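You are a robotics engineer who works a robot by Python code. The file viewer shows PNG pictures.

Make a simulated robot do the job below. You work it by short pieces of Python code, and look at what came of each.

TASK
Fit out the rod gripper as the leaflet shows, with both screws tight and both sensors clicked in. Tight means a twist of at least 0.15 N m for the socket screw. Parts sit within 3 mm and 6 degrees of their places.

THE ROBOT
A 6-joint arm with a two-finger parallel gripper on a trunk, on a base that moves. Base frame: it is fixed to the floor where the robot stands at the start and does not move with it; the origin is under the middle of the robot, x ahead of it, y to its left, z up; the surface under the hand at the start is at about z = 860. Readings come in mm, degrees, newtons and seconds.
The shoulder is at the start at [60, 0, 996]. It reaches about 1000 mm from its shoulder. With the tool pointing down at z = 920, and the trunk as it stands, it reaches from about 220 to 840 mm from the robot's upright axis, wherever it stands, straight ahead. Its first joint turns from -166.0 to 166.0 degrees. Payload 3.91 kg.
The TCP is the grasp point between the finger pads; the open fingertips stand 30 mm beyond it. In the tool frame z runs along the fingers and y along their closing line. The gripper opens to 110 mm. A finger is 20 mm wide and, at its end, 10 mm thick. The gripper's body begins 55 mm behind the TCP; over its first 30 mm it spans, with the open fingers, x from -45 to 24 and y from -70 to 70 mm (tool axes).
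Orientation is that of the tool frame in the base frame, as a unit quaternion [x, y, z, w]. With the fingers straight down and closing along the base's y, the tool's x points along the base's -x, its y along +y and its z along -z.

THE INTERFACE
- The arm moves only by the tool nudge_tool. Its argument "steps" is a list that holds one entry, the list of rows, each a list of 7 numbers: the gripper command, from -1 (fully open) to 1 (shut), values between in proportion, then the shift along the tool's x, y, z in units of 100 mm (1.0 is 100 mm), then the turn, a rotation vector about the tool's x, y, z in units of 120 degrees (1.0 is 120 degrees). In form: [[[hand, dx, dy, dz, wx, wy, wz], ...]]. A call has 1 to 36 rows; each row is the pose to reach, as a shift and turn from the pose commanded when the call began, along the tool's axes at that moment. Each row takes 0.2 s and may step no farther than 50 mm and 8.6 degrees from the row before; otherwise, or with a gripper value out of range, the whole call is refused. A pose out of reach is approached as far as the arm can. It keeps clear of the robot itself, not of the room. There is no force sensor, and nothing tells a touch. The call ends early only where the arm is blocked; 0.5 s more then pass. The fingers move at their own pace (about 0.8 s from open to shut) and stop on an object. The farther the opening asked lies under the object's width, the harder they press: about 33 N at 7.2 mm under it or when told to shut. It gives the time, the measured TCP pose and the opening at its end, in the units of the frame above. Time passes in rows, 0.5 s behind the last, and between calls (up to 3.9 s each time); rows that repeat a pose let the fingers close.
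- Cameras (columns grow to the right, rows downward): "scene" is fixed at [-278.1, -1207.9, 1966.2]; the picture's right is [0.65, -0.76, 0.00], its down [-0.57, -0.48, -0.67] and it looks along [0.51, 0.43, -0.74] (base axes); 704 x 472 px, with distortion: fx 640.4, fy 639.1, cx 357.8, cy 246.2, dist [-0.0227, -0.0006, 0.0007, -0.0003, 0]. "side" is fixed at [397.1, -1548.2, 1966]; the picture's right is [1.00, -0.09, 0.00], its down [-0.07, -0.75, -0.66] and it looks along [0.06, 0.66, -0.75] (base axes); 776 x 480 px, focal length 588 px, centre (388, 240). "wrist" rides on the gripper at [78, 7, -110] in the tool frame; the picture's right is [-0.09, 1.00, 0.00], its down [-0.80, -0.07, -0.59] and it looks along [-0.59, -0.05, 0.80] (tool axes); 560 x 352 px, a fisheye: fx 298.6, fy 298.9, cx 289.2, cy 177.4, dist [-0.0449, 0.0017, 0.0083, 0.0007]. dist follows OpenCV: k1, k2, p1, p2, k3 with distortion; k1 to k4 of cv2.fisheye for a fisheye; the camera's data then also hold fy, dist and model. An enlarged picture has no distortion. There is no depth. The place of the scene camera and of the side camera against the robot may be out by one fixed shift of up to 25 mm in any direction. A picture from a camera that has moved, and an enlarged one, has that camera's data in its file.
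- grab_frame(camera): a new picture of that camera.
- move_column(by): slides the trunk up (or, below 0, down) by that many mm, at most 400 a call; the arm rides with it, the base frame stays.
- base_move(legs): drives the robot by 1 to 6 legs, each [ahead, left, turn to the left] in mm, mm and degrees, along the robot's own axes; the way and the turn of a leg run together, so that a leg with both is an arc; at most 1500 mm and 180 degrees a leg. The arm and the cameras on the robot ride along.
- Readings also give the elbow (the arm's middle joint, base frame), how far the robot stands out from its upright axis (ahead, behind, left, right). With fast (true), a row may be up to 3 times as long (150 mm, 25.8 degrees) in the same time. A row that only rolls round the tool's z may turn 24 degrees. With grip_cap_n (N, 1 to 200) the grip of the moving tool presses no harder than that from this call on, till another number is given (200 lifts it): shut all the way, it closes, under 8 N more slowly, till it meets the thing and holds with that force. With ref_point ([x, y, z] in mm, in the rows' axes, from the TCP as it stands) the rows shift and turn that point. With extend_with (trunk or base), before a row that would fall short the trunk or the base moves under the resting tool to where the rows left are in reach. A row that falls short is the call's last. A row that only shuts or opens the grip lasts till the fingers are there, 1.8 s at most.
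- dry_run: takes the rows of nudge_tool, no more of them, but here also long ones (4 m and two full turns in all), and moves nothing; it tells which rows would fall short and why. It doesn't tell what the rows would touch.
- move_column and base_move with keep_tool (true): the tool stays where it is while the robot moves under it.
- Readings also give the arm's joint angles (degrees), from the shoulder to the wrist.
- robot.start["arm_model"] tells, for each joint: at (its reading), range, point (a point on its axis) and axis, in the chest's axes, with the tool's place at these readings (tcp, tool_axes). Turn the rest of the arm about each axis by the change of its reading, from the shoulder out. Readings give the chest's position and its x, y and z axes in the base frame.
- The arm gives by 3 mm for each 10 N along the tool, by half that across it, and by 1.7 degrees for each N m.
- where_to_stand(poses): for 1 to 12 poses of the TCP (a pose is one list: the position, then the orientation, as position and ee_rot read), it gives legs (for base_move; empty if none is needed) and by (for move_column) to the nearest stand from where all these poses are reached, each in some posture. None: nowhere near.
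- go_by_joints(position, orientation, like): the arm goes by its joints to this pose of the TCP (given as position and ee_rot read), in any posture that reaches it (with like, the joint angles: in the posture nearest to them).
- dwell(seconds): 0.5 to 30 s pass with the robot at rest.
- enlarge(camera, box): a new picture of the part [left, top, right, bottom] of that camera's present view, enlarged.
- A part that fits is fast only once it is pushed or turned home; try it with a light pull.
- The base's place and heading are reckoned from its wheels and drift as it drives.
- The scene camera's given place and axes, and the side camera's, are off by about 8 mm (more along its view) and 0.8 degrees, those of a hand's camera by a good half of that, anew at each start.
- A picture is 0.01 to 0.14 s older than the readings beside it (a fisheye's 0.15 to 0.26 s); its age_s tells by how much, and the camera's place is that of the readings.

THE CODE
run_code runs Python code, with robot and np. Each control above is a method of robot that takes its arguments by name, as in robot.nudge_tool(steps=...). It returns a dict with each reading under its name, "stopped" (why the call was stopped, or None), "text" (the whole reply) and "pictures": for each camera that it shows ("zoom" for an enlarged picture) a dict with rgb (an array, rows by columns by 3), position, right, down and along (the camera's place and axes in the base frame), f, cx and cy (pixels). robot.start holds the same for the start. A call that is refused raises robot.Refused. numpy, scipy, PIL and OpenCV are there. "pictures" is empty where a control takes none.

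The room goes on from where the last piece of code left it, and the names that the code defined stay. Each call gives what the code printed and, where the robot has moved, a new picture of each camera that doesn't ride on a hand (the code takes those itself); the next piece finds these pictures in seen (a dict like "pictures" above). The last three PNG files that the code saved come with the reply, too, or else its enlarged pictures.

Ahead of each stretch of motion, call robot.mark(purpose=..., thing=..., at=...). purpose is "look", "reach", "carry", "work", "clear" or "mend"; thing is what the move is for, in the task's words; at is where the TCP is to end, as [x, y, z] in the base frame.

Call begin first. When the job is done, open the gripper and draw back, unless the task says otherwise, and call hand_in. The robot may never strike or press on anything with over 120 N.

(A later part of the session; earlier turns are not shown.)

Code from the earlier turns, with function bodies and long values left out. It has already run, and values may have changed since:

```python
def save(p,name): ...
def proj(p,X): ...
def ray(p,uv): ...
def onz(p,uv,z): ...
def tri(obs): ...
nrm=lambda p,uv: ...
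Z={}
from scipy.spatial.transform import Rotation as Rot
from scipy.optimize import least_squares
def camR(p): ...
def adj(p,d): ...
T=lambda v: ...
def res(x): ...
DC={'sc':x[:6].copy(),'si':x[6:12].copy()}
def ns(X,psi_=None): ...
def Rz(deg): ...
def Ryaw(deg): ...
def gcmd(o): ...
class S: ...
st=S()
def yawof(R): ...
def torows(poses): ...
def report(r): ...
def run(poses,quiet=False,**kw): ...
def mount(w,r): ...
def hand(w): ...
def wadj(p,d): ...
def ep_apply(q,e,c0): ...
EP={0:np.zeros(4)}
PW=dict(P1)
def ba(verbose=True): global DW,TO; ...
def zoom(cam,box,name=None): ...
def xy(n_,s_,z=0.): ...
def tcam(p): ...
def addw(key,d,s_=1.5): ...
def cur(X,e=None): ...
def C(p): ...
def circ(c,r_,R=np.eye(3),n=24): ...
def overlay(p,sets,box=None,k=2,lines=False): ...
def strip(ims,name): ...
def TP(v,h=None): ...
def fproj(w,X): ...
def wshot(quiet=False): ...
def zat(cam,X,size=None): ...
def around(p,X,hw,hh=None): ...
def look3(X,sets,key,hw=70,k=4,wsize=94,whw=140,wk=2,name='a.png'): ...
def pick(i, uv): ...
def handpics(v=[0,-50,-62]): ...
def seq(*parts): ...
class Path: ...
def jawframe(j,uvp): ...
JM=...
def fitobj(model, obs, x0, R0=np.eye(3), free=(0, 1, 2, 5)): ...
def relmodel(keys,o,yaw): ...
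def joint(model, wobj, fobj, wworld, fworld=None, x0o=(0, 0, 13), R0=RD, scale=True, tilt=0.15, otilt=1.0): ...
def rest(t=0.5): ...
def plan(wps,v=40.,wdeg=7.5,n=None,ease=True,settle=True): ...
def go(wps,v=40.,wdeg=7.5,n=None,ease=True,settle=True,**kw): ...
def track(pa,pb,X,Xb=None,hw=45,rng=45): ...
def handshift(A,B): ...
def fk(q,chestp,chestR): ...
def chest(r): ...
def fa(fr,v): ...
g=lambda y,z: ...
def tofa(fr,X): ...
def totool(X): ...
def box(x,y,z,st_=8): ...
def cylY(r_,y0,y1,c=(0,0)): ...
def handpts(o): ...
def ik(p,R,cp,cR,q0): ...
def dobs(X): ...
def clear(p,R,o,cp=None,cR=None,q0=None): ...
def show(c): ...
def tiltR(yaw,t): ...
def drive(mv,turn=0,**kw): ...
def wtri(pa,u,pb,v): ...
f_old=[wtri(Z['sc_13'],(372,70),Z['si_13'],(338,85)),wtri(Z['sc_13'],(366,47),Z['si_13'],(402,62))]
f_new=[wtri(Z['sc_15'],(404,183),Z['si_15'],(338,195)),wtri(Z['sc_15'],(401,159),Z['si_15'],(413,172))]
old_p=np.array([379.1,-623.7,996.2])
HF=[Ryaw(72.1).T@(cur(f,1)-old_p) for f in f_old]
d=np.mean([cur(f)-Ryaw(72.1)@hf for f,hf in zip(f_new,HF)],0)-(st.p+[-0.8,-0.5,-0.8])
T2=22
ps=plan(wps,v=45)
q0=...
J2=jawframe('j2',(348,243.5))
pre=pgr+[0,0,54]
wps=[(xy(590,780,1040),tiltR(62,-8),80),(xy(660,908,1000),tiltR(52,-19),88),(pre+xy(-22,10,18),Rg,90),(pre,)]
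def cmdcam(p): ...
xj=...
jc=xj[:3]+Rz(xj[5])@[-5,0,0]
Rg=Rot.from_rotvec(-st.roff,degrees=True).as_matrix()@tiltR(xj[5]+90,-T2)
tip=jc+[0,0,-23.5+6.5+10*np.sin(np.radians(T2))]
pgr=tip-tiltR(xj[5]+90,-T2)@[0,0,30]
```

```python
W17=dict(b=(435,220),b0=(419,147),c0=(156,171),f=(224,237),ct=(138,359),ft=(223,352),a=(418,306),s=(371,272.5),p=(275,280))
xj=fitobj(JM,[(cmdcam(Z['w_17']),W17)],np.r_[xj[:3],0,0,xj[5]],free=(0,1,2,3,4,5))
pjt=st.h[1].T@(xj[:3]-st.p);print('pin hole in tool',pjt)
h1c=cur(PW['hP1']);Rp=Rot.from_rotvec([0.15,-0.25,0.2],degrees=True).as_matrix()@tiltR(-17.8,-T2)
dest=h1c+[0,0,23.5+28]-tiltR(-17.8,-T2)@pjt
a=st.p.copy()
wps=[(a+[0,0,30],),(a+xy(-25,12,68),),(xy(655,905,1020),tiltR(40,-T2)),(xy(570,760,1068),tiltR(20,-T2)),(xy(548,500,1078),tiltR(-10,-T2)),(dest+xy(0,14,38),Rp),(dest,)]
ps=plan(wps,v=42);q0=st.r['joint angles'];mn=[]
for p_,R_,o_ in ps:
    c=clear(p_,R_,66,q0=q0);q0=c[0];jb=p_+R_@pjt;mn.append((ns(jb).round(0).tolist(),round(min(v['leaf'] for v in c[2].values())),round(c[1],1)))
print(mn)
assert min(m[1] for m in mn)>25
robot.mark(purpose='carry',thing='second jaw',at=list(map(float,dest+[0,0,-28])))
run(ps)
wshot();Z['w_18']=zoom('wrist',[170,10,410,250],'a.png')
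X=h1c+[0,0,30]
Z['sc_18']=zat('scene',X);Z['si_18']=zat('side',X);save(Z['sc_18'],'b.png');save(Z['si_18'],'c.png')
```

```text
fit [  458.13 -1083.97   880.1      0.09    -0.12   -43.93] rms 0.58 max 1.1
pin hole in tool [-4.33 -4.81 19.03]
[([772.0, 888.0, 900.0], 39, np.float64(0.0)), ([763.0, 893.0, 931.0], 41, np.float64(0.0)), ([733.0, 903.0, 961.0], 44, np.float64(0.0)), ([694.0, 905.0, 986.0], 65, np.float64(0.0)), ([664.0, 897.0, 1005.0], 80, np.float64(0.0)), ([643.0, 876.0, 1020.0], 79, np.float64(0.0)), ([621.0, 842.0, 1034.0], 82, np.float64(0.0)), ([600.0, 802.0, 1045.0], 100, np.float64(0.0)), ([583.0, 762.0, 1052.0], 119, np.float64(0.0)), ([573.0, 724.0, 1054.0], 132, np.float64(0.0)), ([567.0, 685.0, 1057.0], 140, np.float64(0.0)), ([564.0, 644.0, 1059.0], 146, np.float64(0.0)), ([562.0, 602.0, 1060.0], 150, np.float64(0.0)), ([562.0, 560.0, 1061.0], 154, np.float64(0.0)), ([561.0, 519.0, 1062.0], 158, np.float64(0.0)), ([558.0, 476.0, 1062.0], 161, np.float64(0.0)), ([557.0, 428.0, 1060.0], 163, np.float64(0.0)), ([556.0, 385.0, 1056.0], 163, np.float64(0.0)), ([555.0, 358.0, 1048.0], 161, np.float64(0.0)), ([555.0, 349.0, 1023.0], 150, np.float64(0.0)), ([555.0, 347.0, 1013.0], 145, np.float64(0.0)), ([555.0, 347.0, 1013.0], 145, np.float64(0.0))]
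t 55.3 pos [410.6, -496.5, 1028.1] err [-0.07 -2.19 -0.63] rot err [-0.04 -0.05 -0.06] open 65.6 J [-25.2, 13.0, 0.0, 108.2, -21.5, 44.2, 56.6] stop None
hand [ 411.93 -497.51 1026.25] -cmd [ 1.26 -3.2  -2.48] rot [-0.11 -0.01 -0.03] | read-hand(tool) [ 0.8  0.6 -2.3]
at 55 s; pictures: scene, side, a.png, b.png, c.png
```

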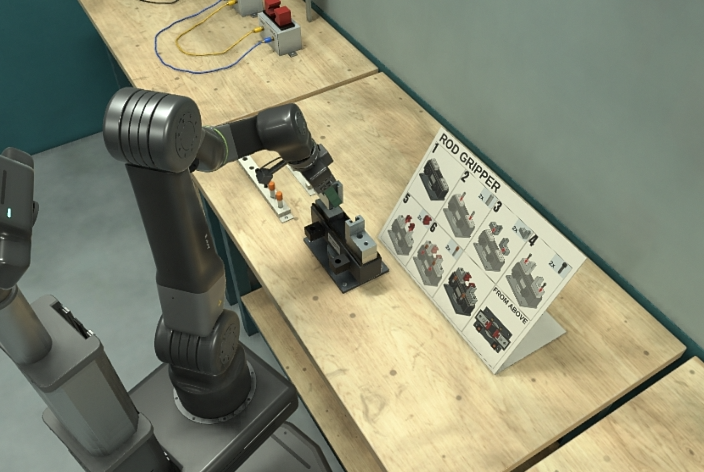

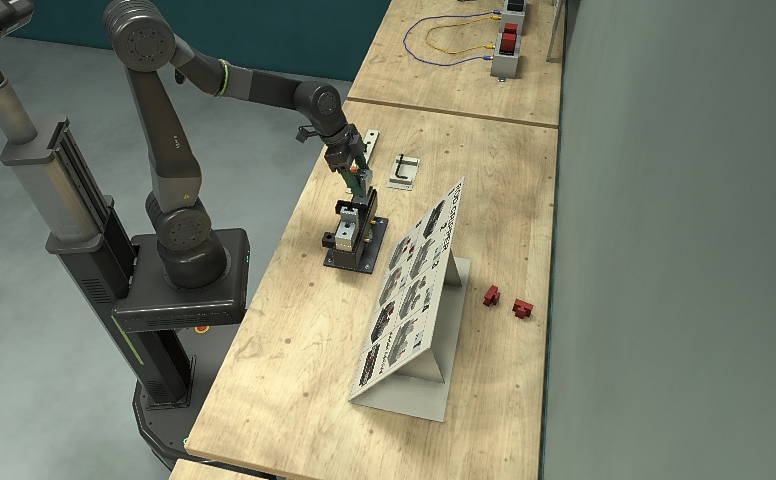

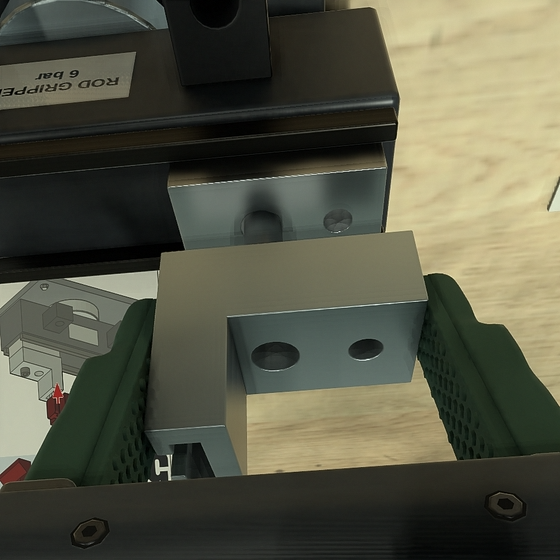

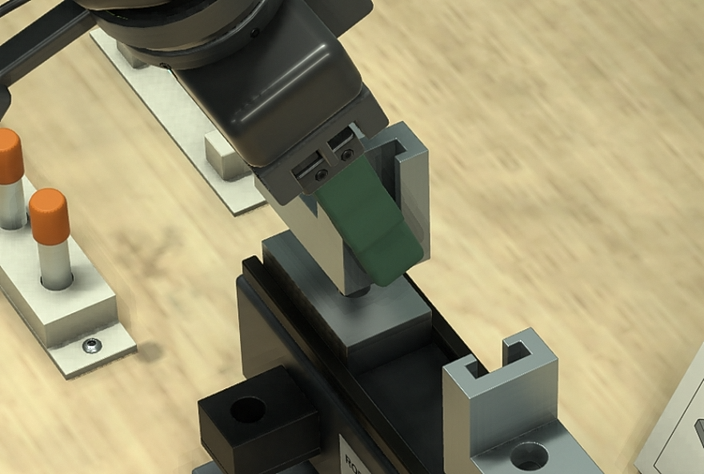

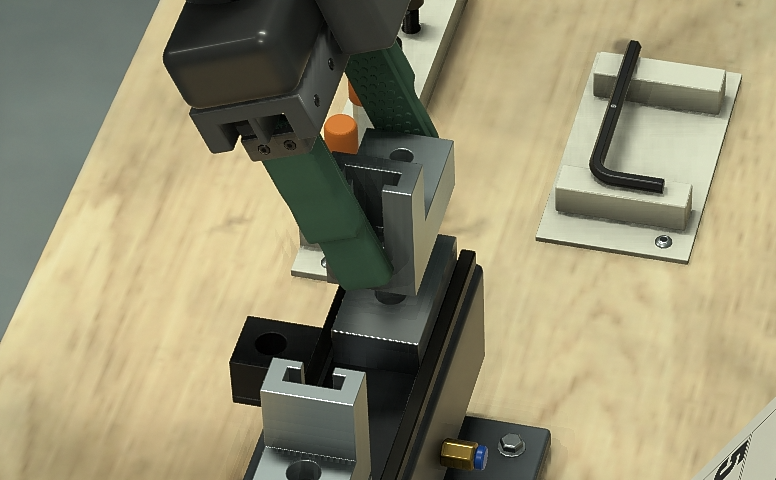

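```python
W18=dict(b=(427,301),b0=(412,231),c0=(161,253),f=(228,316),ct=(146,431),ft=(226,426),a=(412,382),s=(366,349.5),p=(275.5,356))
R0j=tiltR(-17.8,-T2).T@Rz(-107.8)
ph,Rh,pj,Rjw=joint(JM,[(Z['w_18'],W18)],[(Z['sc_18'],dict(dt=(429,148),et=(403,121),d0=(430,259),c0=(345,295))),(Z['si_18'],dict(dt=(412,194),et=(423,163),d0=(416,295),a=(454,140),a0=(454,185),s=(402,155)))],
 [(Z['w_18'],dict(c1d=(168,186),c1a=(387,167),hS1=(338,220.5)))],x0o=pjt,R0=R0j)
bot=pj+Rjw@[0,0,-23.6];print('pin - jaw hole bottom (n,s,z)',ns(h1c-bot),'yaw',np.degrees(np.arctan2(Rjw[1,0],Rjw[0,0])),'up',ns(Rjw[:,2])*57.3)
ja=fitobj(JM,[(cmdcam(Z['w_18']),W18)],np.r_[pj,0,0,-107.8],free=(0,1,2,3,4,5))
CM1=relmodel(['c1a','c1c','c1d','hN1','hS1','hP1'],'hP1',-107.8)
ca=fitobj(CM1,[(cmdcam(Z['w_18']),dict(c1d=(168,186),c1a=(387,167),hS1=(338,220.5)))],np.r_[h1c,0,0,-107.8]);print('wrist only',ns(ca[:3]-ja[:3]))
sets=[pj+np.array(list(JM.values()))@Rjw.T,np.array([cur(PW[k]) for k in CM1])]
strip([overlay(Z['sc_18'],sets,[240,100,450,370],3),overlay(Z['si_18'],sets,[300,110,480,370],3)],'a.png')
```

```text
hand-cmd [-0.38  2.37 -0.41 -0.05  0.04  0.11] obj [-4.89 -4.78 20.01  0.19  0.4  -0.12  0.47] res 2.4 0.83
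pin - jaw hole bottom (n,s,z) [  0.2    2.22 -26.83] yaw -107.50474038467095 up [ 0.17 -0.09 57.3 ]
fit [ 420.18 -502.32 1012.54    0.05   -0.09 -107.95] rms 0.76 max 1.8
fit [ 419.15 -504.57  962.68    0.      0.   -108.4 ] rms 0.56 max 0.9
wrist only [ -0.28   2.47 -49.86]
at 55 s; pictures: a.png
```

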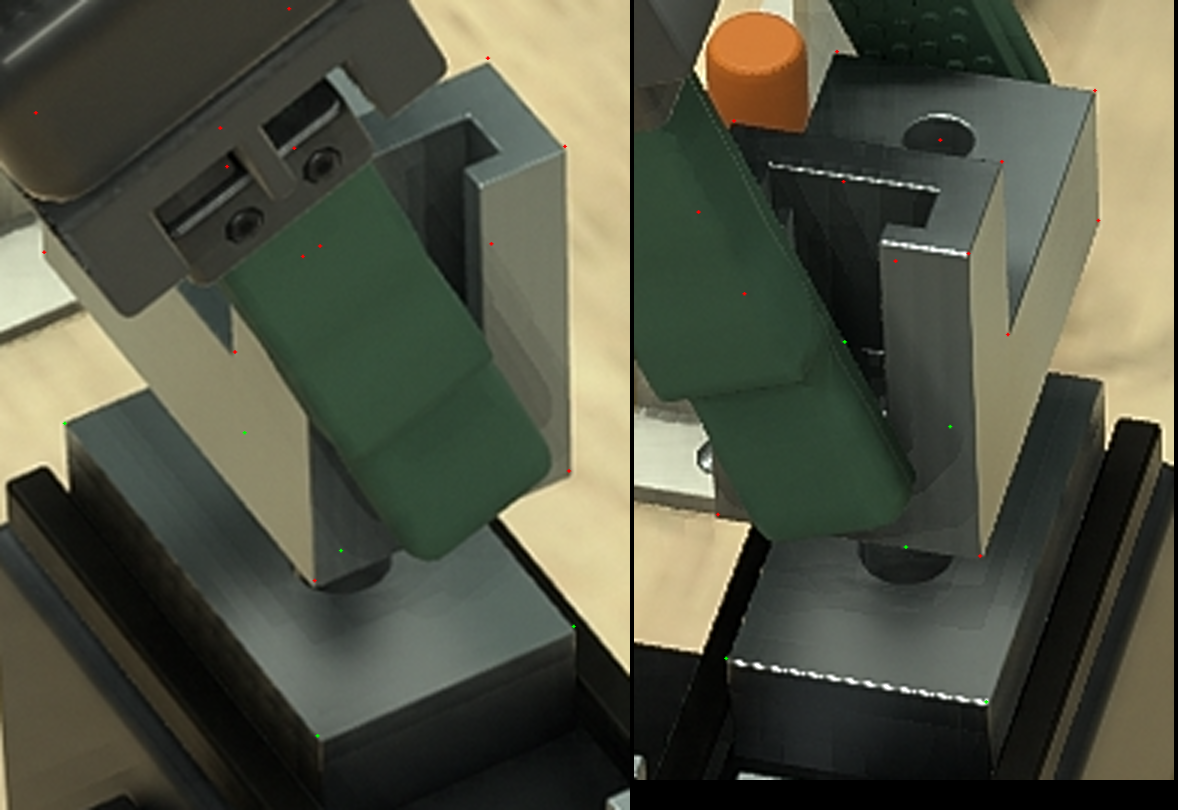

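```python
A=handpics([0,-50,-62])
robot.mark(purpose='work',thing='second jaw onto its pin',at=list(map(float,st.p+[0,0,-27])))
R1=Rz(-0.3)@st.R;p0=pj+Rz(-0.3)@(st.p-pj)+xy(0.2,2.3)
run([(p0+[0,0,-dz],R1,0) for dz in (2.5,6.5,10,13,17.5,22,26,28,28.3)])
B=handpics([0,-50,-62]);d=handshift(A,B)
wshot();Z['w_19']=zoom('wrist',[210,40,370,200],'a.png')
X=h1c+[0,0,15]
Z['sc_19']=zat('scene',X);Z['si_19']=zat('side',X)
strip([overlay(Z['sc_19'],[],around(Z['sc_19'],X,120),3),overlay(Z['si_19'],[],around(Z['si_19'],X,120),3)],'b.png')
```

```text
t 57.3 pos [410.5, -498.0, 1001.9] err [ 0.32 -1.49  1.47] rot err [-0.16  0.07 -0.27] open 65.6 J [-24.8, 15.6, 0.0, 110.8, -23.9, 39.5, 59.8] stop None
cmd [ -0.05   2.12 -28.3 ] seen [  0.72   1.86 -26.68] z only [-25.89 -26.32] q [0.89, 0.96]
hand [ 411.41 -499.53  999.87] -cmd [ 1.24 -3.03 -0.57] rot [-0.16  0.16 -0.13] | read-hand(tool) [ 0.5  1.2 -2.4]
at 57 s; pictures: scene, side, a.png, b.png
```

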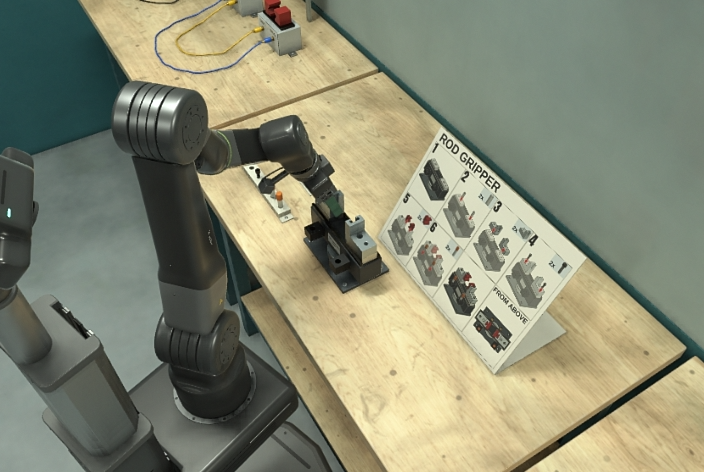

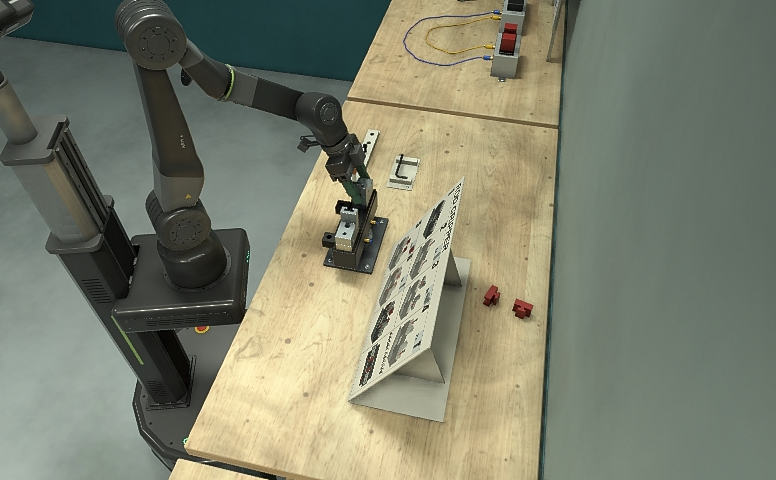

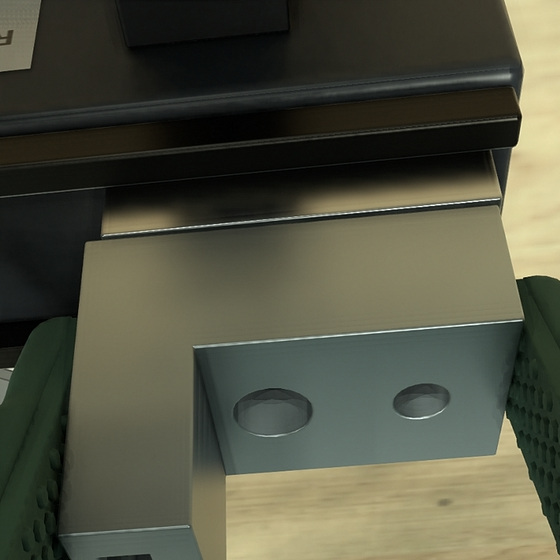

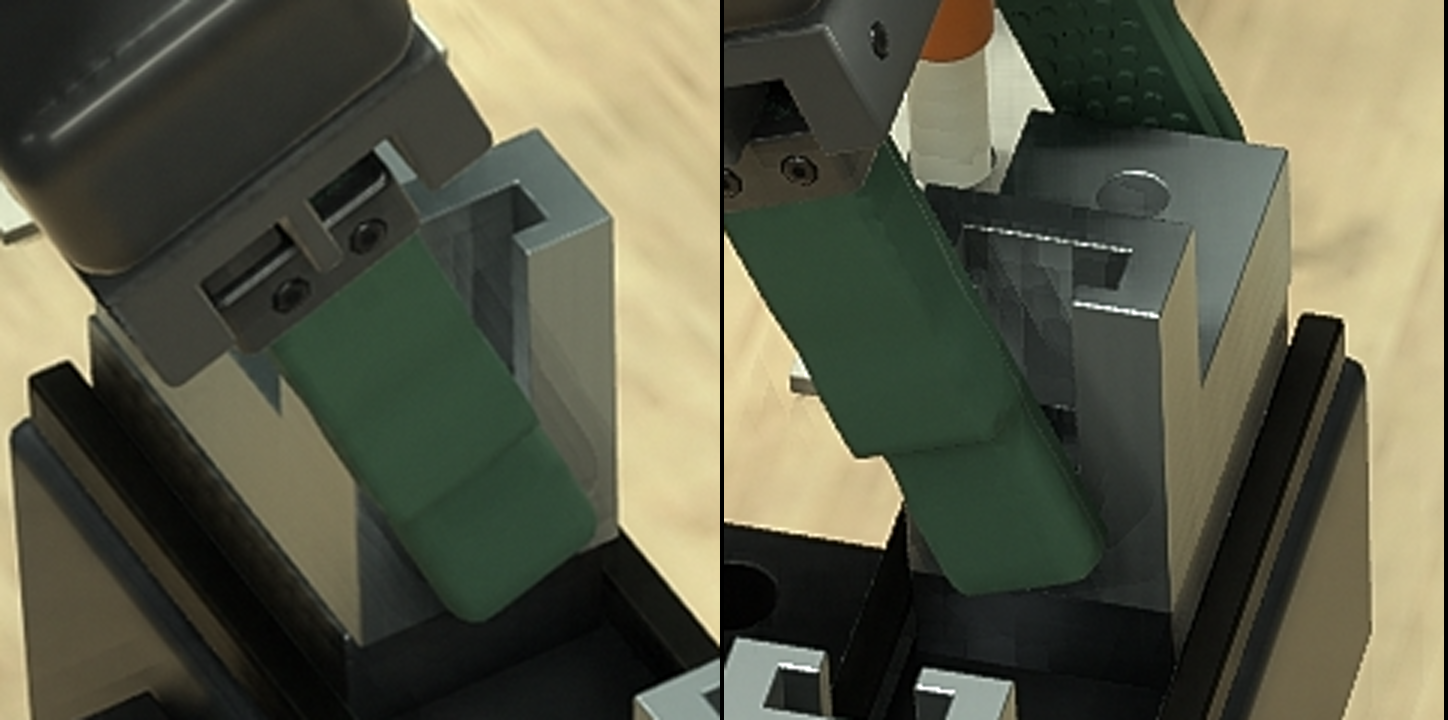

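```python
CORR=Rot.from_rotvec([0.12,-0.25,0.2],degrees=True).as_matrix()
def Rv(yaw): return CORR@Ryaw(yaw)
print('cmd-frame offset at body',ns(st.p+st.h[1]@np.array([-4.89,-4.78,20.0])+[0,0,1.7]-(h1c+[0,0,23.6])))
robot.mark(purpose='clear',thing='second jaw',at=list(map(float,st.p+[0,0,58])))
a=st.p.copy()
Path().row(a+[0,0,1.5],o=84).row().run(quiet=True)
s2=cur(PW['scr2']);print(s2,ns(s2))
robot.mark(purpose='reach',thing='first screw',at=list(map(float,s2+[0,0,23])))
pg=s2+[0,0,44]
go([(a+[0,0,30],),(a+xy(0,-8,62),tiltR(-10,-18),84),(xy(525,230,1035),tiltR(35,-7),55),(pg+xy(3,14,32),Rv(66),34),(pg,Rv(72),30)],v=42,wdeg=8.2)
wshot();look3(s2,[circ(s2,6.5)],'20',whw=280,wk=1,wsize=120);
X=h1c*0.5+cur(PW['hP2'])*0.5+[0,0,25];Z['si_20b']=zat('side',X);save(Z['si_20b'],'b.png')
```

```text
cmd-frame offset at body [1.1  2.26 0.63]
[ 429.12 -275.38  899.32] [493.43 128.44 899.32]
t 62.4 pos [429.9, -276.3, 942.2] err [ 0.78 -0.92 -1.12] rot err [-0.21  0.18 -0.59] open 30.3 J [-41.1, 37.5, 0.0, 81.8, -0.3, 60.6, -30.4] stop None
hand [ 430.2  -275.93  940.45] -cmd [ 1.09 -0.56 -2.86] rot [-0.32  0.05 -0.37] | read-hand(tool) [ 0.4  0.2 -1.7]
20 boxes [[0, 14, 558, 560], [277, 157, 417, 297], [317, 170, 457, 310]]
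at 62 s; pictures: scene, side, a.png, b.png
```

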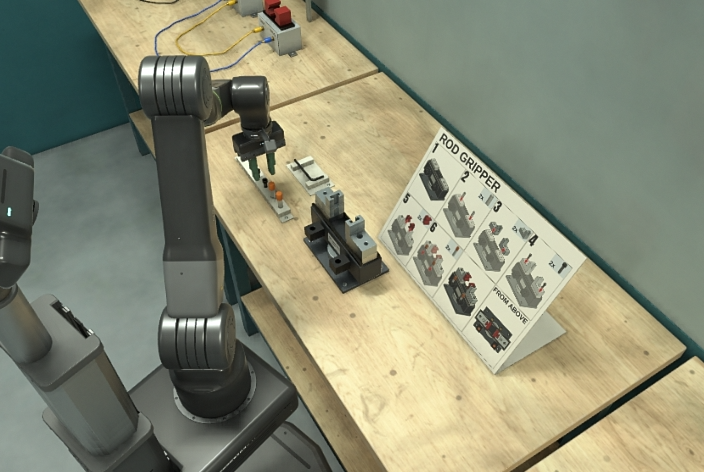

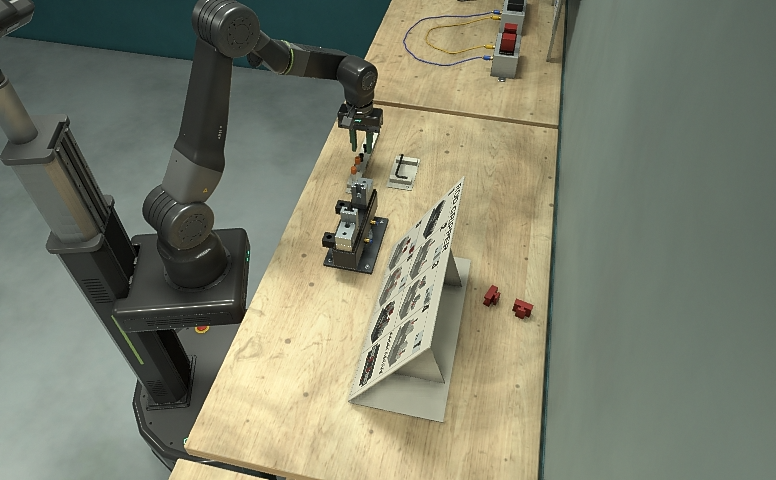

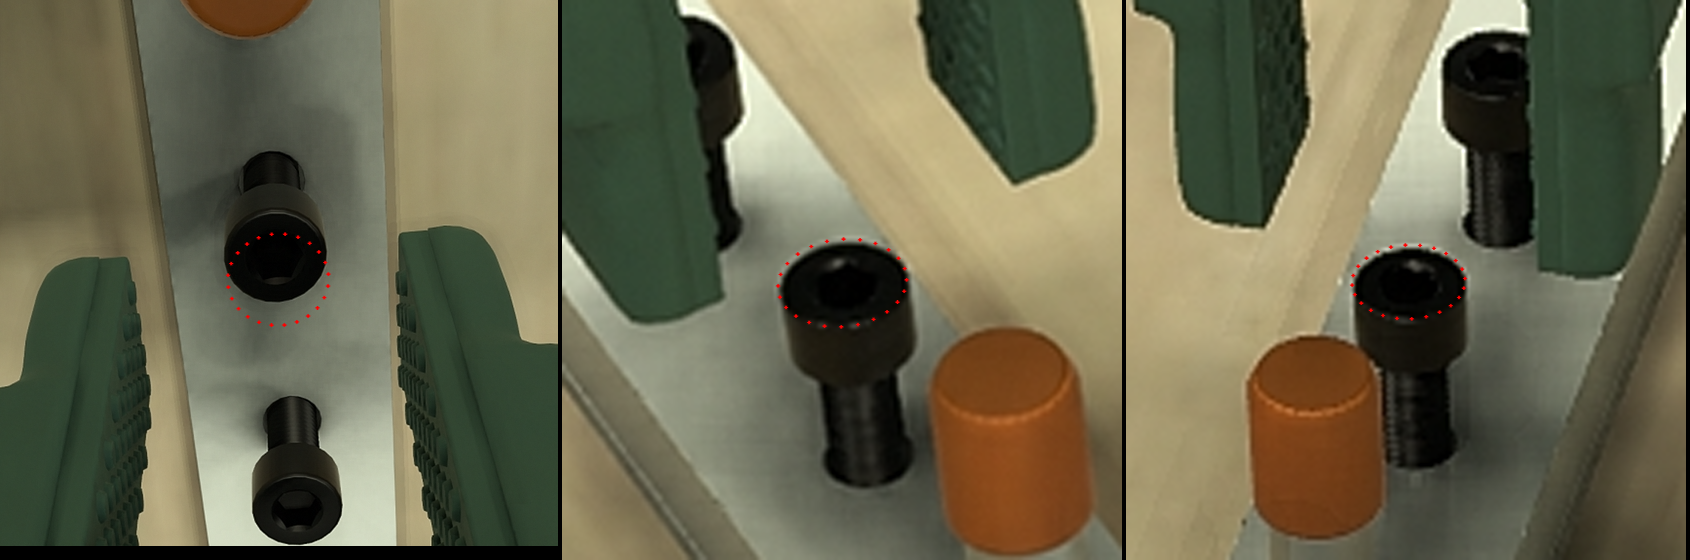

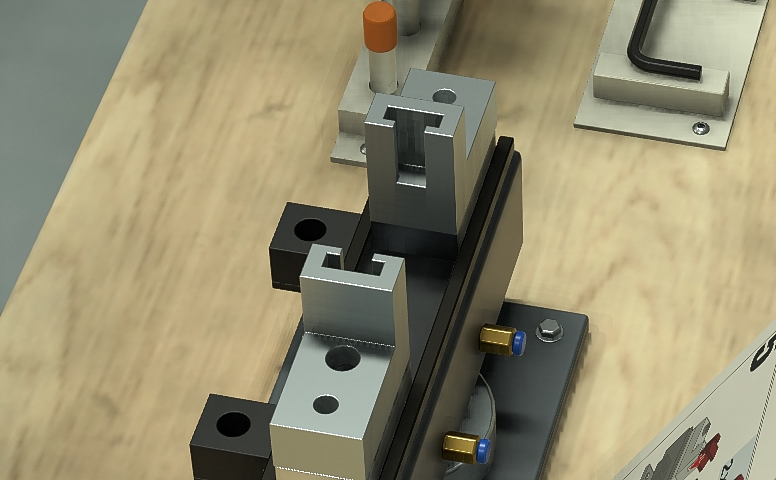

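```python
def handfit(fobs,wobs,tilt=0.15):
    # fobs:[(pic,[(toolpoint,uv)])], wobs:[(pic,[(worldpoint,uv)])]
    Rm=Rot.from_matrix(np.array([Rot.from_quat(st.r['ee_rot']).as_matrix(),st.h[1]])).mean().as_matrix()
    def f(x):
        Rh=Rot.from_rotvec(x[3:6],degrees=True).as_matrix()@Rm;ph=st.p+x[:3];r_=[]
        for p,L_ in fobs:
            for v_,uv in L_:r_.append((proj(C(p),ph+Rh@np.array(v_,float))-uv)/1.0)
        for p,L_ in wobs:
            for X,uv in L_:r_.append((proj(tcam(p),(X-ph)@Rh)-uv)/1.5)
        return np.concatenate(r_+[x[:3]/4,x[3:]/tilt])
    s=least_squares(f,np.zeros(6));print('hand-cmd',s.x.round(2),'res',f(s.x)[:-6].round(1))
    return st.p+s.x[:3],Rot.from_rotvec(s.x[3:6],degrees=True).as_matrix()@Rm
g_=15.15+0.7
ph,Rh=handfit([(Z['si_20'],[((10,g_,30),pick(2,(1263,226))),((10,-g_,30),pick(2,(1541,272)))]),(Z['sc_20'],[((10,-g_,30),pick(1,(1016,184))),((-10,-g_,30),pick(1,(931,75))),((10,g_,30),pick(1,(724,296)))])],
 [(Z['w_20'],[(s2,pick(0,(276,257))),(cur(PW['scr1']),pick(0,(297,510)))])])
print('screw top in tool',Rh.T@(s2-ph))
for z in(43,44,45):print(onz(tcam(Z['w_20']),pick(0,(276,257)),z),onz(tcam(Z['w_20']),pick(0,(297,510)),z))
q=C(Z['si_20']);print('px per mm down',proj(q,s2+[0,0,-10])-proj(q,s2))
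```

```text
hand-cmd [ 2.17  2.83 -3.49 -0.03  0.04  0.03] res [ 0.9  1.  -1.6 -0.4 -0.6  0.5 -1.1 -0.9  1.3  0.2 -0.4  0.5  0.8 -0.8]
screw top in tool [ 3.26  1.27 40.52]
[ 2.17  1.33 43.  ] [-38.69   1.48  43.  ]
[ 1.69  1.32 44.  ] [-39.44   1.47  44.  ]
[ 1.21  1.31 45.  ] [-40.19   1.46  45.  ]
px per mm down [ 0.79 16.61]
at 62 s; pictures: none, as the robot has not moved
```

```python
tgt=st.p+st.R@np.array([3.2,1.3,17.3])
Path().to([(st.p+st.R@np.array([2.8,1.1,8]),),(tgt,None,24)],v=9,settle=False).row(o=0).run()
cS2=st.p.copy()
wshot();Z['w_21']=zoom('wrist',[240,90,346,196],'b.png')
assert 9<st.r['opening']<14
hs1=cur(PW['hS1'])+[0,0,23.6]
dest=hs1+xy(0.8,1.5,73)
robot.mark(purpose='carry',thing='first screw',at=list(map(float,dest+[0,0,-35])))
a=st.p.copy()
go([(a+[0,0,24],),(a+xy(6,8,70),Rv(88)),(np.r_[a[:2]*0.5+dest[:2]*0.5,1055],Rv(125)),(dest+xy(-4,-12,12),Rv(155)),(dest,Rv(162))],v=40,wdeg=8.3)
wshot();look3(hs1+[0,0,10],[circ(hs1,4.8)],'22',hw=80,whw=200,wk=2,k=4);
```

```text
t 64.0 pos [428.3, -281.1, 924.5] err [ 1.32 -3.11 -1.5 ] rot err [-0.44  0.3  -0.59] open 11.9 J [-41.0, 38.7, 0.0, 83.3, -0.3, 58.1, -30.4] stop None
hand [ 428.21 -279.45  923.78] -cmd [ 1.24 -1.46 -2.23] rot [-0.51  0.29 -0.44] | read-hand(tool) [ 1.5 -0.6 -0.7]
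t 67.8 pos [427.9, -483.0, 1058.3] err [ 0.44 -1.91  0.53] rot err [-0.33  0.4  -0.5 ] open 11.9 J [-19.5, 20.1, 0.0, 87.1, -0.1, 72.8, -142.2] stop None
hand [ 425.22 -481.95 1055.04] -cmd [-2.23 -0.86 -2.73] rot [-0.21  0.24 -0.3 ] | read-hand(tool) [ 2.9  0.2 -3.3]
22 boxes [[81, 93, 481, 493], [271, 147, 431, 307], [307, 159, 467, 319]]
at 68 s; pictures: scene, side, b.png
```

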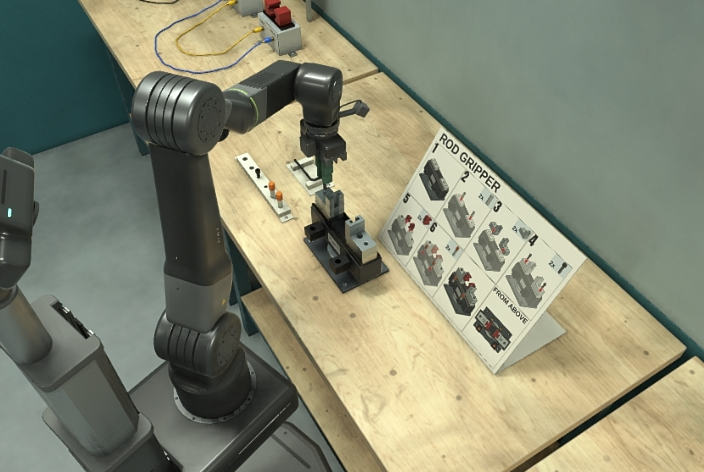

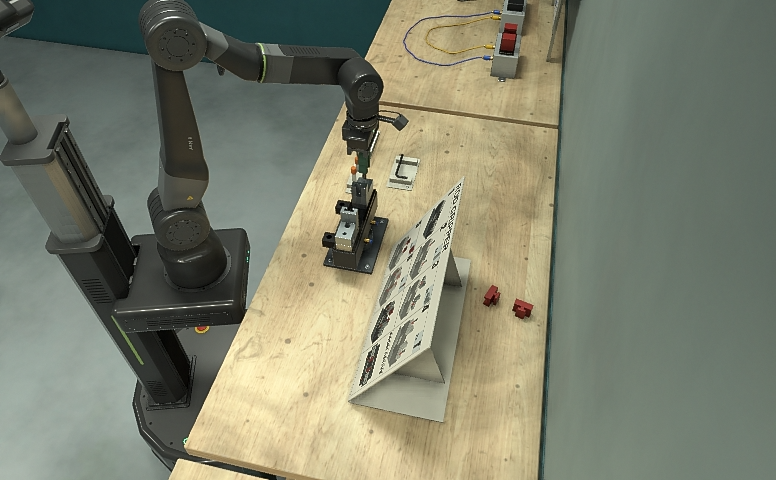

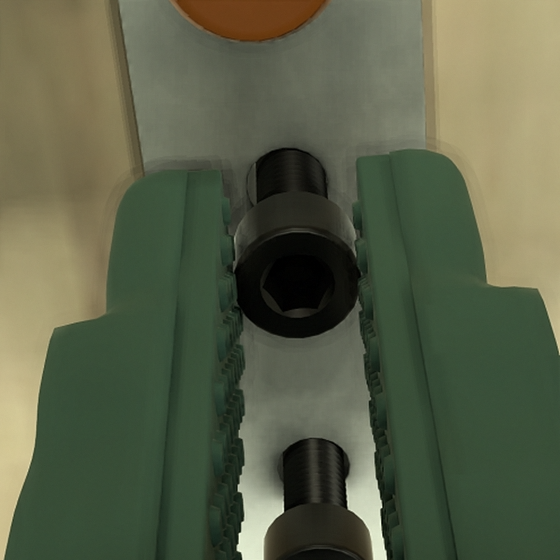

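```python
X=hs1+[0,0,20]
look3(X,[circ(hs1,4.8)],'22',hw=85,whw=230,wk=2,k=4,name='c.png');print(onz(tcam(Z['w_21']),(297,283),23))
```

```text
22 boxes [[51, 60, 511, 520], [265, 140, 435, 310], [301, 154, 471, 324]]
[ 0.26 -0.01 23.  ]
at 68 s; pictures: none, as the robot has not moved
```

```python
look3(X,[circ(hs1,4.8)],'22',hw=75,whw=180,wk=2,k=4,name='c.png');
```

```text
22 boxes [[101, 110, 461, 470], [275, 150, 425, 300], [311, 164, 461, 314]]
at 68 s; pictures: c.png
```

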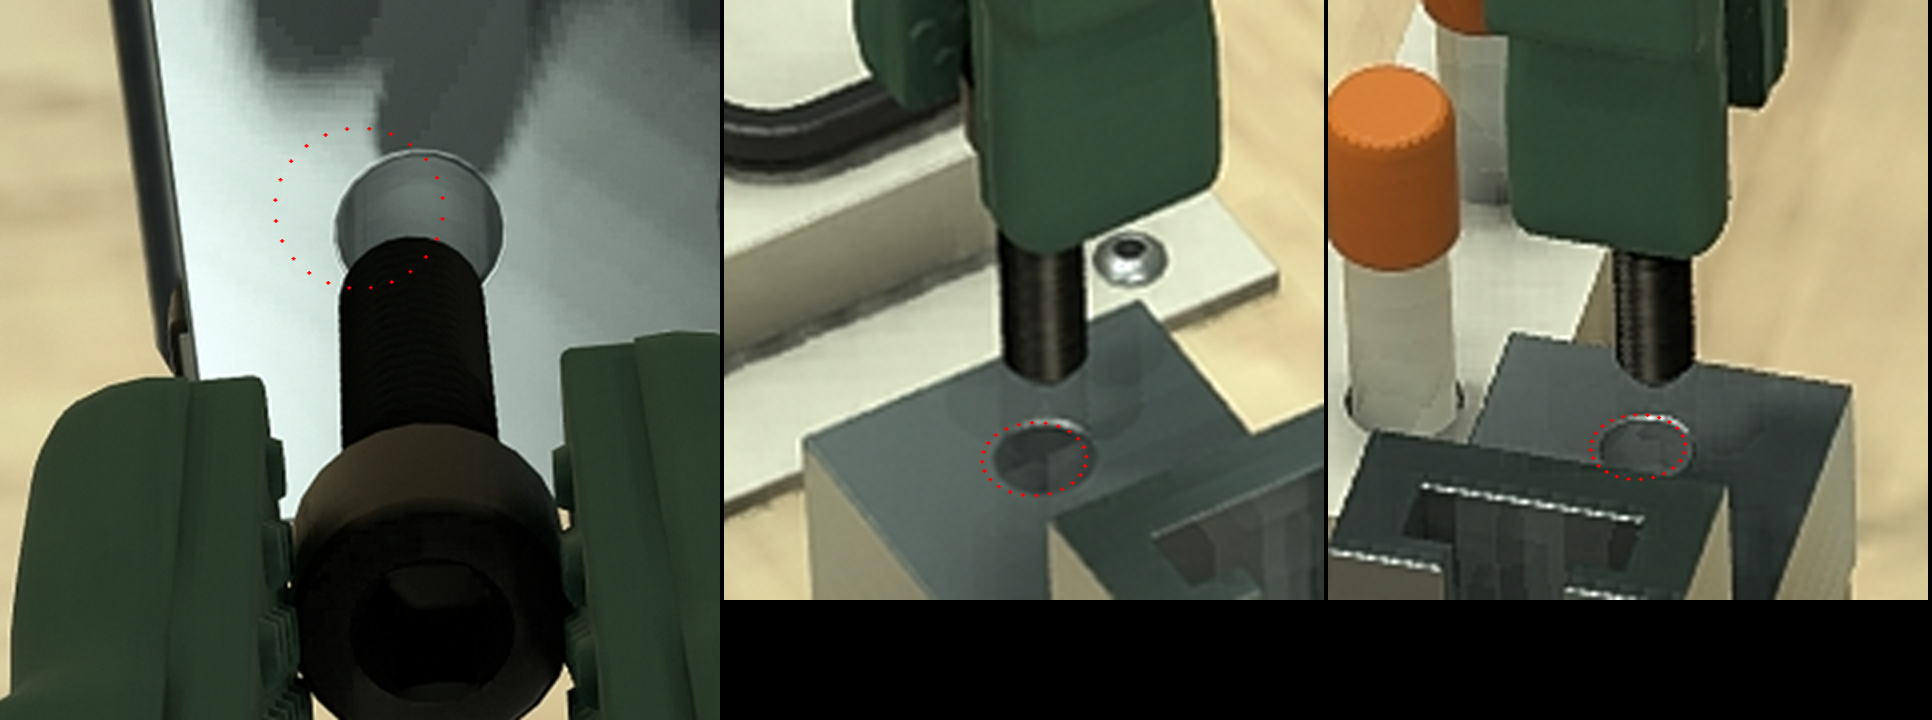

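```python
def offset(key,tipuv,holeuv,ztip,hole0):
    # solve tip offset relative to hole mouth from differences in the three views
    ps=[Z[t+'_'+key] for t in('w','sc','si')];Rh=st.h[1];tc=tcam(ps[0])
    tt=onz(tc,pick(0,tipuv[0]),ztip)
    def f(d):
        r_=[(proj(tc,tt-Rh.T@d)-pick(0,holeuv[0]))/1.5]
        for i in(1,2):
            if tipuv[i] is None:continue
            q=C(ps[i]);r_.append((proj(q,hole0+d)-proj(q,hole0)-(pick(i,tipuv[i])-pick(i,holeuv[i])))/0.7)
        return np.concatenate(r_)
    s=least_squares(f,[0,0,8.]);print('tip in tool',tt.round(2),'tip - hole (n,s,z)',ns(s.x).round(2),'res',f(s.x).round(1));return s.x
d=offset('22',[(411,305),(1045,357),(1655,355)],[(419,230),(1046,456),(1644,446)],60.5,hs1)
print('jaw hole - thread',ns(onz(C(Z['si_22']),pick(2,(1644,446)),hs1[2])-hs1),ns(onz(C(Z['sc_22']),pick(1,(1046,456)),hs1[2])-hs1))
for i,(uv0,uv1) in enumerate([((1041,255),(1045,345)),((1651,265),(1655,345))]):
    q=C(st.ps[i+1]);v=proj(q,hs1+[0,0,10])-proj(q,hs1+[0,0,30]);print('lean deg',np.degrees(np.arctan2(uv1[0]-uv0[0],uv1[1]-uv0[1])-np.arctan2(v[0],v[1]))*0.66)
```

```text
tip in tool [-0.69 -0.43 60.5 ] tip - hole (n,s,z) [ 0.86 -0.66 11.96] res [ 0.3  0.5  0.5 -0.8 -1.8  0.4]
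jaw hole - thread [ 0.59 -0.33  0.  ] [ 1.07  0.32 -0.  ]
lean deg -0.019561100017463383
lean deg 0.17063317437429457
at 68 s; pictures: none, as the robot has not moved
```

```python
A=handpics([0,50,-62])
robot.mark(purpose='work',thing='first screw into the left jaw',at=list(map(float,st.p+[0,0,-37])))
p0=st.p+xy(-1.2,0.6)
run([(p0+[0,0,-dz],st.R,0) for dz in (3,8,12,17,24,30,34,36.5,37.5,37.6)])
B=handpics([0,50,-62]);d=handshift(A,B)
wshot();look3(hs1+[0,0,12],[circ(hs1,4.8)],'23',hw=75,whw=180,wk=2,k=4,name='c.png');
```

```text
t 69.9 pos [425.4, -482.8, 1022.6] err [-0.73 -1.51  2.43] rot err [-0.42  0.53 -0.5 ] open 11.9 J [-19.6, 22.2, 0.0, 90.6, -0.1, 67.3, -142.2] stop None
cmd [ -1.2   0.6 -37.6] seen [ -1.9    0.56 -35.42] z only [-35.2  -34.59] q [0.99, 0.85]
hand [ 424.29 -482.08 1020.13] -cmd [-1.84 -0.79 -0.04] rot [-0.3   0.35 -0.26] | read-hand(tool) [ 1.3  0.3 -2.5]
23 boxes [[97, 109, 457, 469], [276, 151, 426, 301], [312, 167, 462, 317]]
at 70 s; pictures: scene, side, c.png
```

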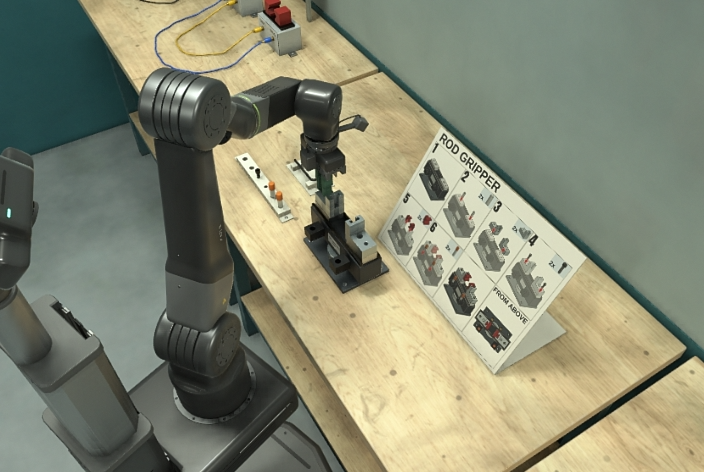

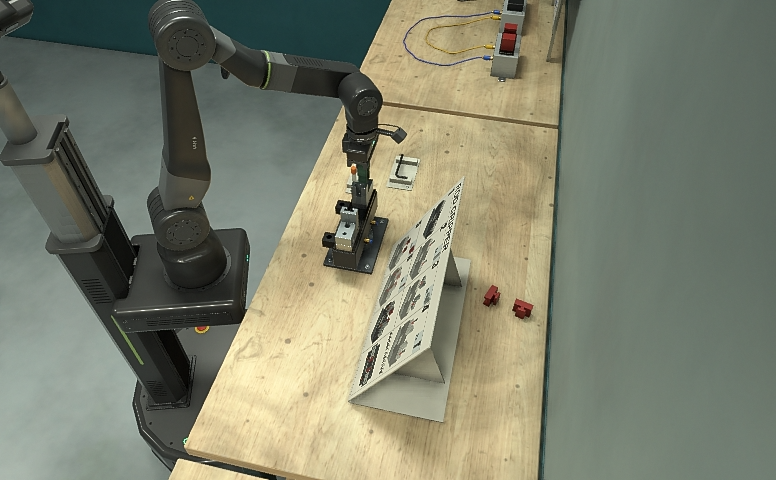

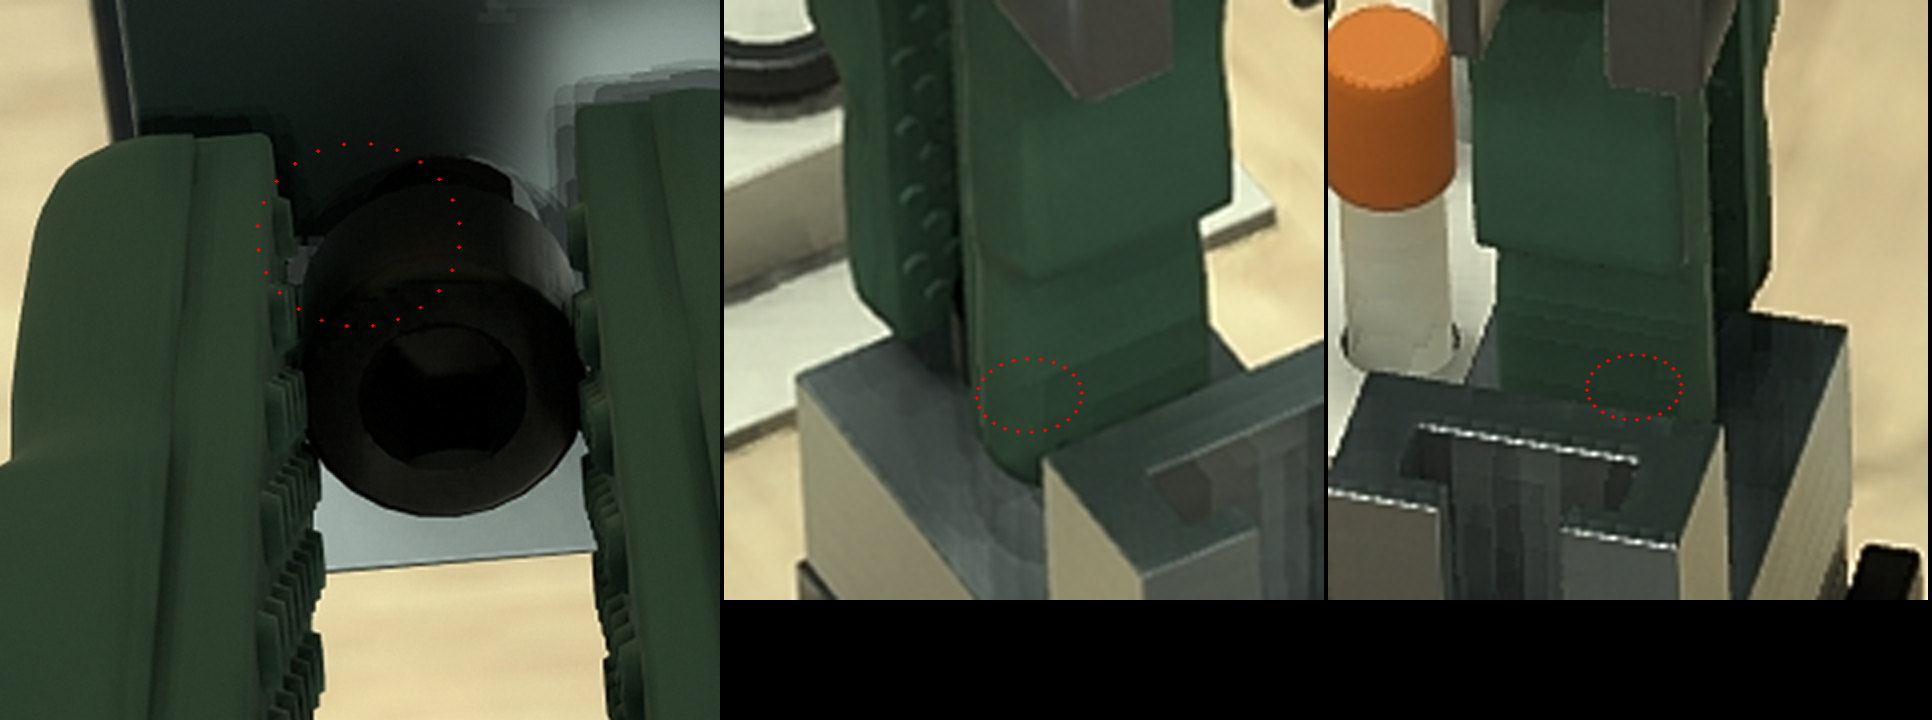

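```python
def rollrows(P,ang,dz=0.,o=None,step=23.5,soft=True):
    n=int(np.ceil(abs(ang)/step+(1.0 if soft else 0)));wg=np.ones(n)
    if soft and n>3:wg[0]=0.5;wg[-1]=0.5
    u=np.cumsum(wg)/wg.sum();p0=st.p.copy();R0_=st.R.copy()
    for t in u:P.row(p0+R0_@[0,0,dz*t],R0_@Rz(ang*t),o)
    return P
def hexpic(): 
    wshot();return zoom('wrist',[250,95,344,189])
def bright(p,g=0.5): return (255*(np.asarray(p['rgb'])/255.)**g).astype(np.uint8)
H0=hexpic();A0=B
robot.mark(purpose='work',thing='first screw',at=list(map(float,st.p+[0,0,-6])))
try:
    rollrows(Path(),308,1.0).run()
except robot.Refused as e:
    print('refused',e)
print(st.r['text'])
H1=hexpic()
strip([bright(H0),bright(H1)],'a.png')
look3(hs1+[0,0,12],[circ(hs1,4.8)],'24',hw=75,whw=180,wk=2,k=4,name='c.png');
```

```text
hand [ 424.29 -482.08 1020.13] -cmd [-1.84 -0.79 -0.04] rot [-0.3   0.35 -0.26] | read-hand(tool) [ 1.3  0.3 -2.5]
t 73.3 pos [426.5, -482.0, 1021.7] err [ 0.37 -0.71  2.53] rot err [-0.12  0.25 -0.12] open 11.9 J [-19.5, 22.2, 0.0, 90.8, 0.0, 67.0, 165.5] stop None
t: 73.3
position: [426.5, -482.0, 1021.7]
ee_rot: [0.956, 0.293, 0.0, 0.0]
opening: 11.9
joint angles: [-19.5, 22.2, 0.0, 90.8, 0.0, 67.0, 165.5]
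elbow: [110.3, -525.3, 1412.9]
joints allow a turn about the tool's z of: [0.0, -330.0]
trunk travel left (down, up): [-411.0, 129.0]
robot x, y, heading: [-59.5, -564.9, -0.2]
stands out: [580.0, 280.0, 280.0, 280.0]
chest position: [-60.3, -563.8, 996.0]
chest axes: [[1.0, 0.0006, -0.0004], [-0.0006, 1.0, -0.0004], [0.0004, 0.0004, 1.0]]
hand [ 424.36 -483.29 1019.48] -cmd [-1.77 -2.    0.31] rot [-0.17  0.21  0.12] | read-hand(tool) [ 2.5  0.1 -2.2]
24 boxes [[97, 110, 457, 470], [276, 151, 426, 301], [312, 167, 462, 317]]
at 73 s; pictures: scene, side, a.png, c.png
```

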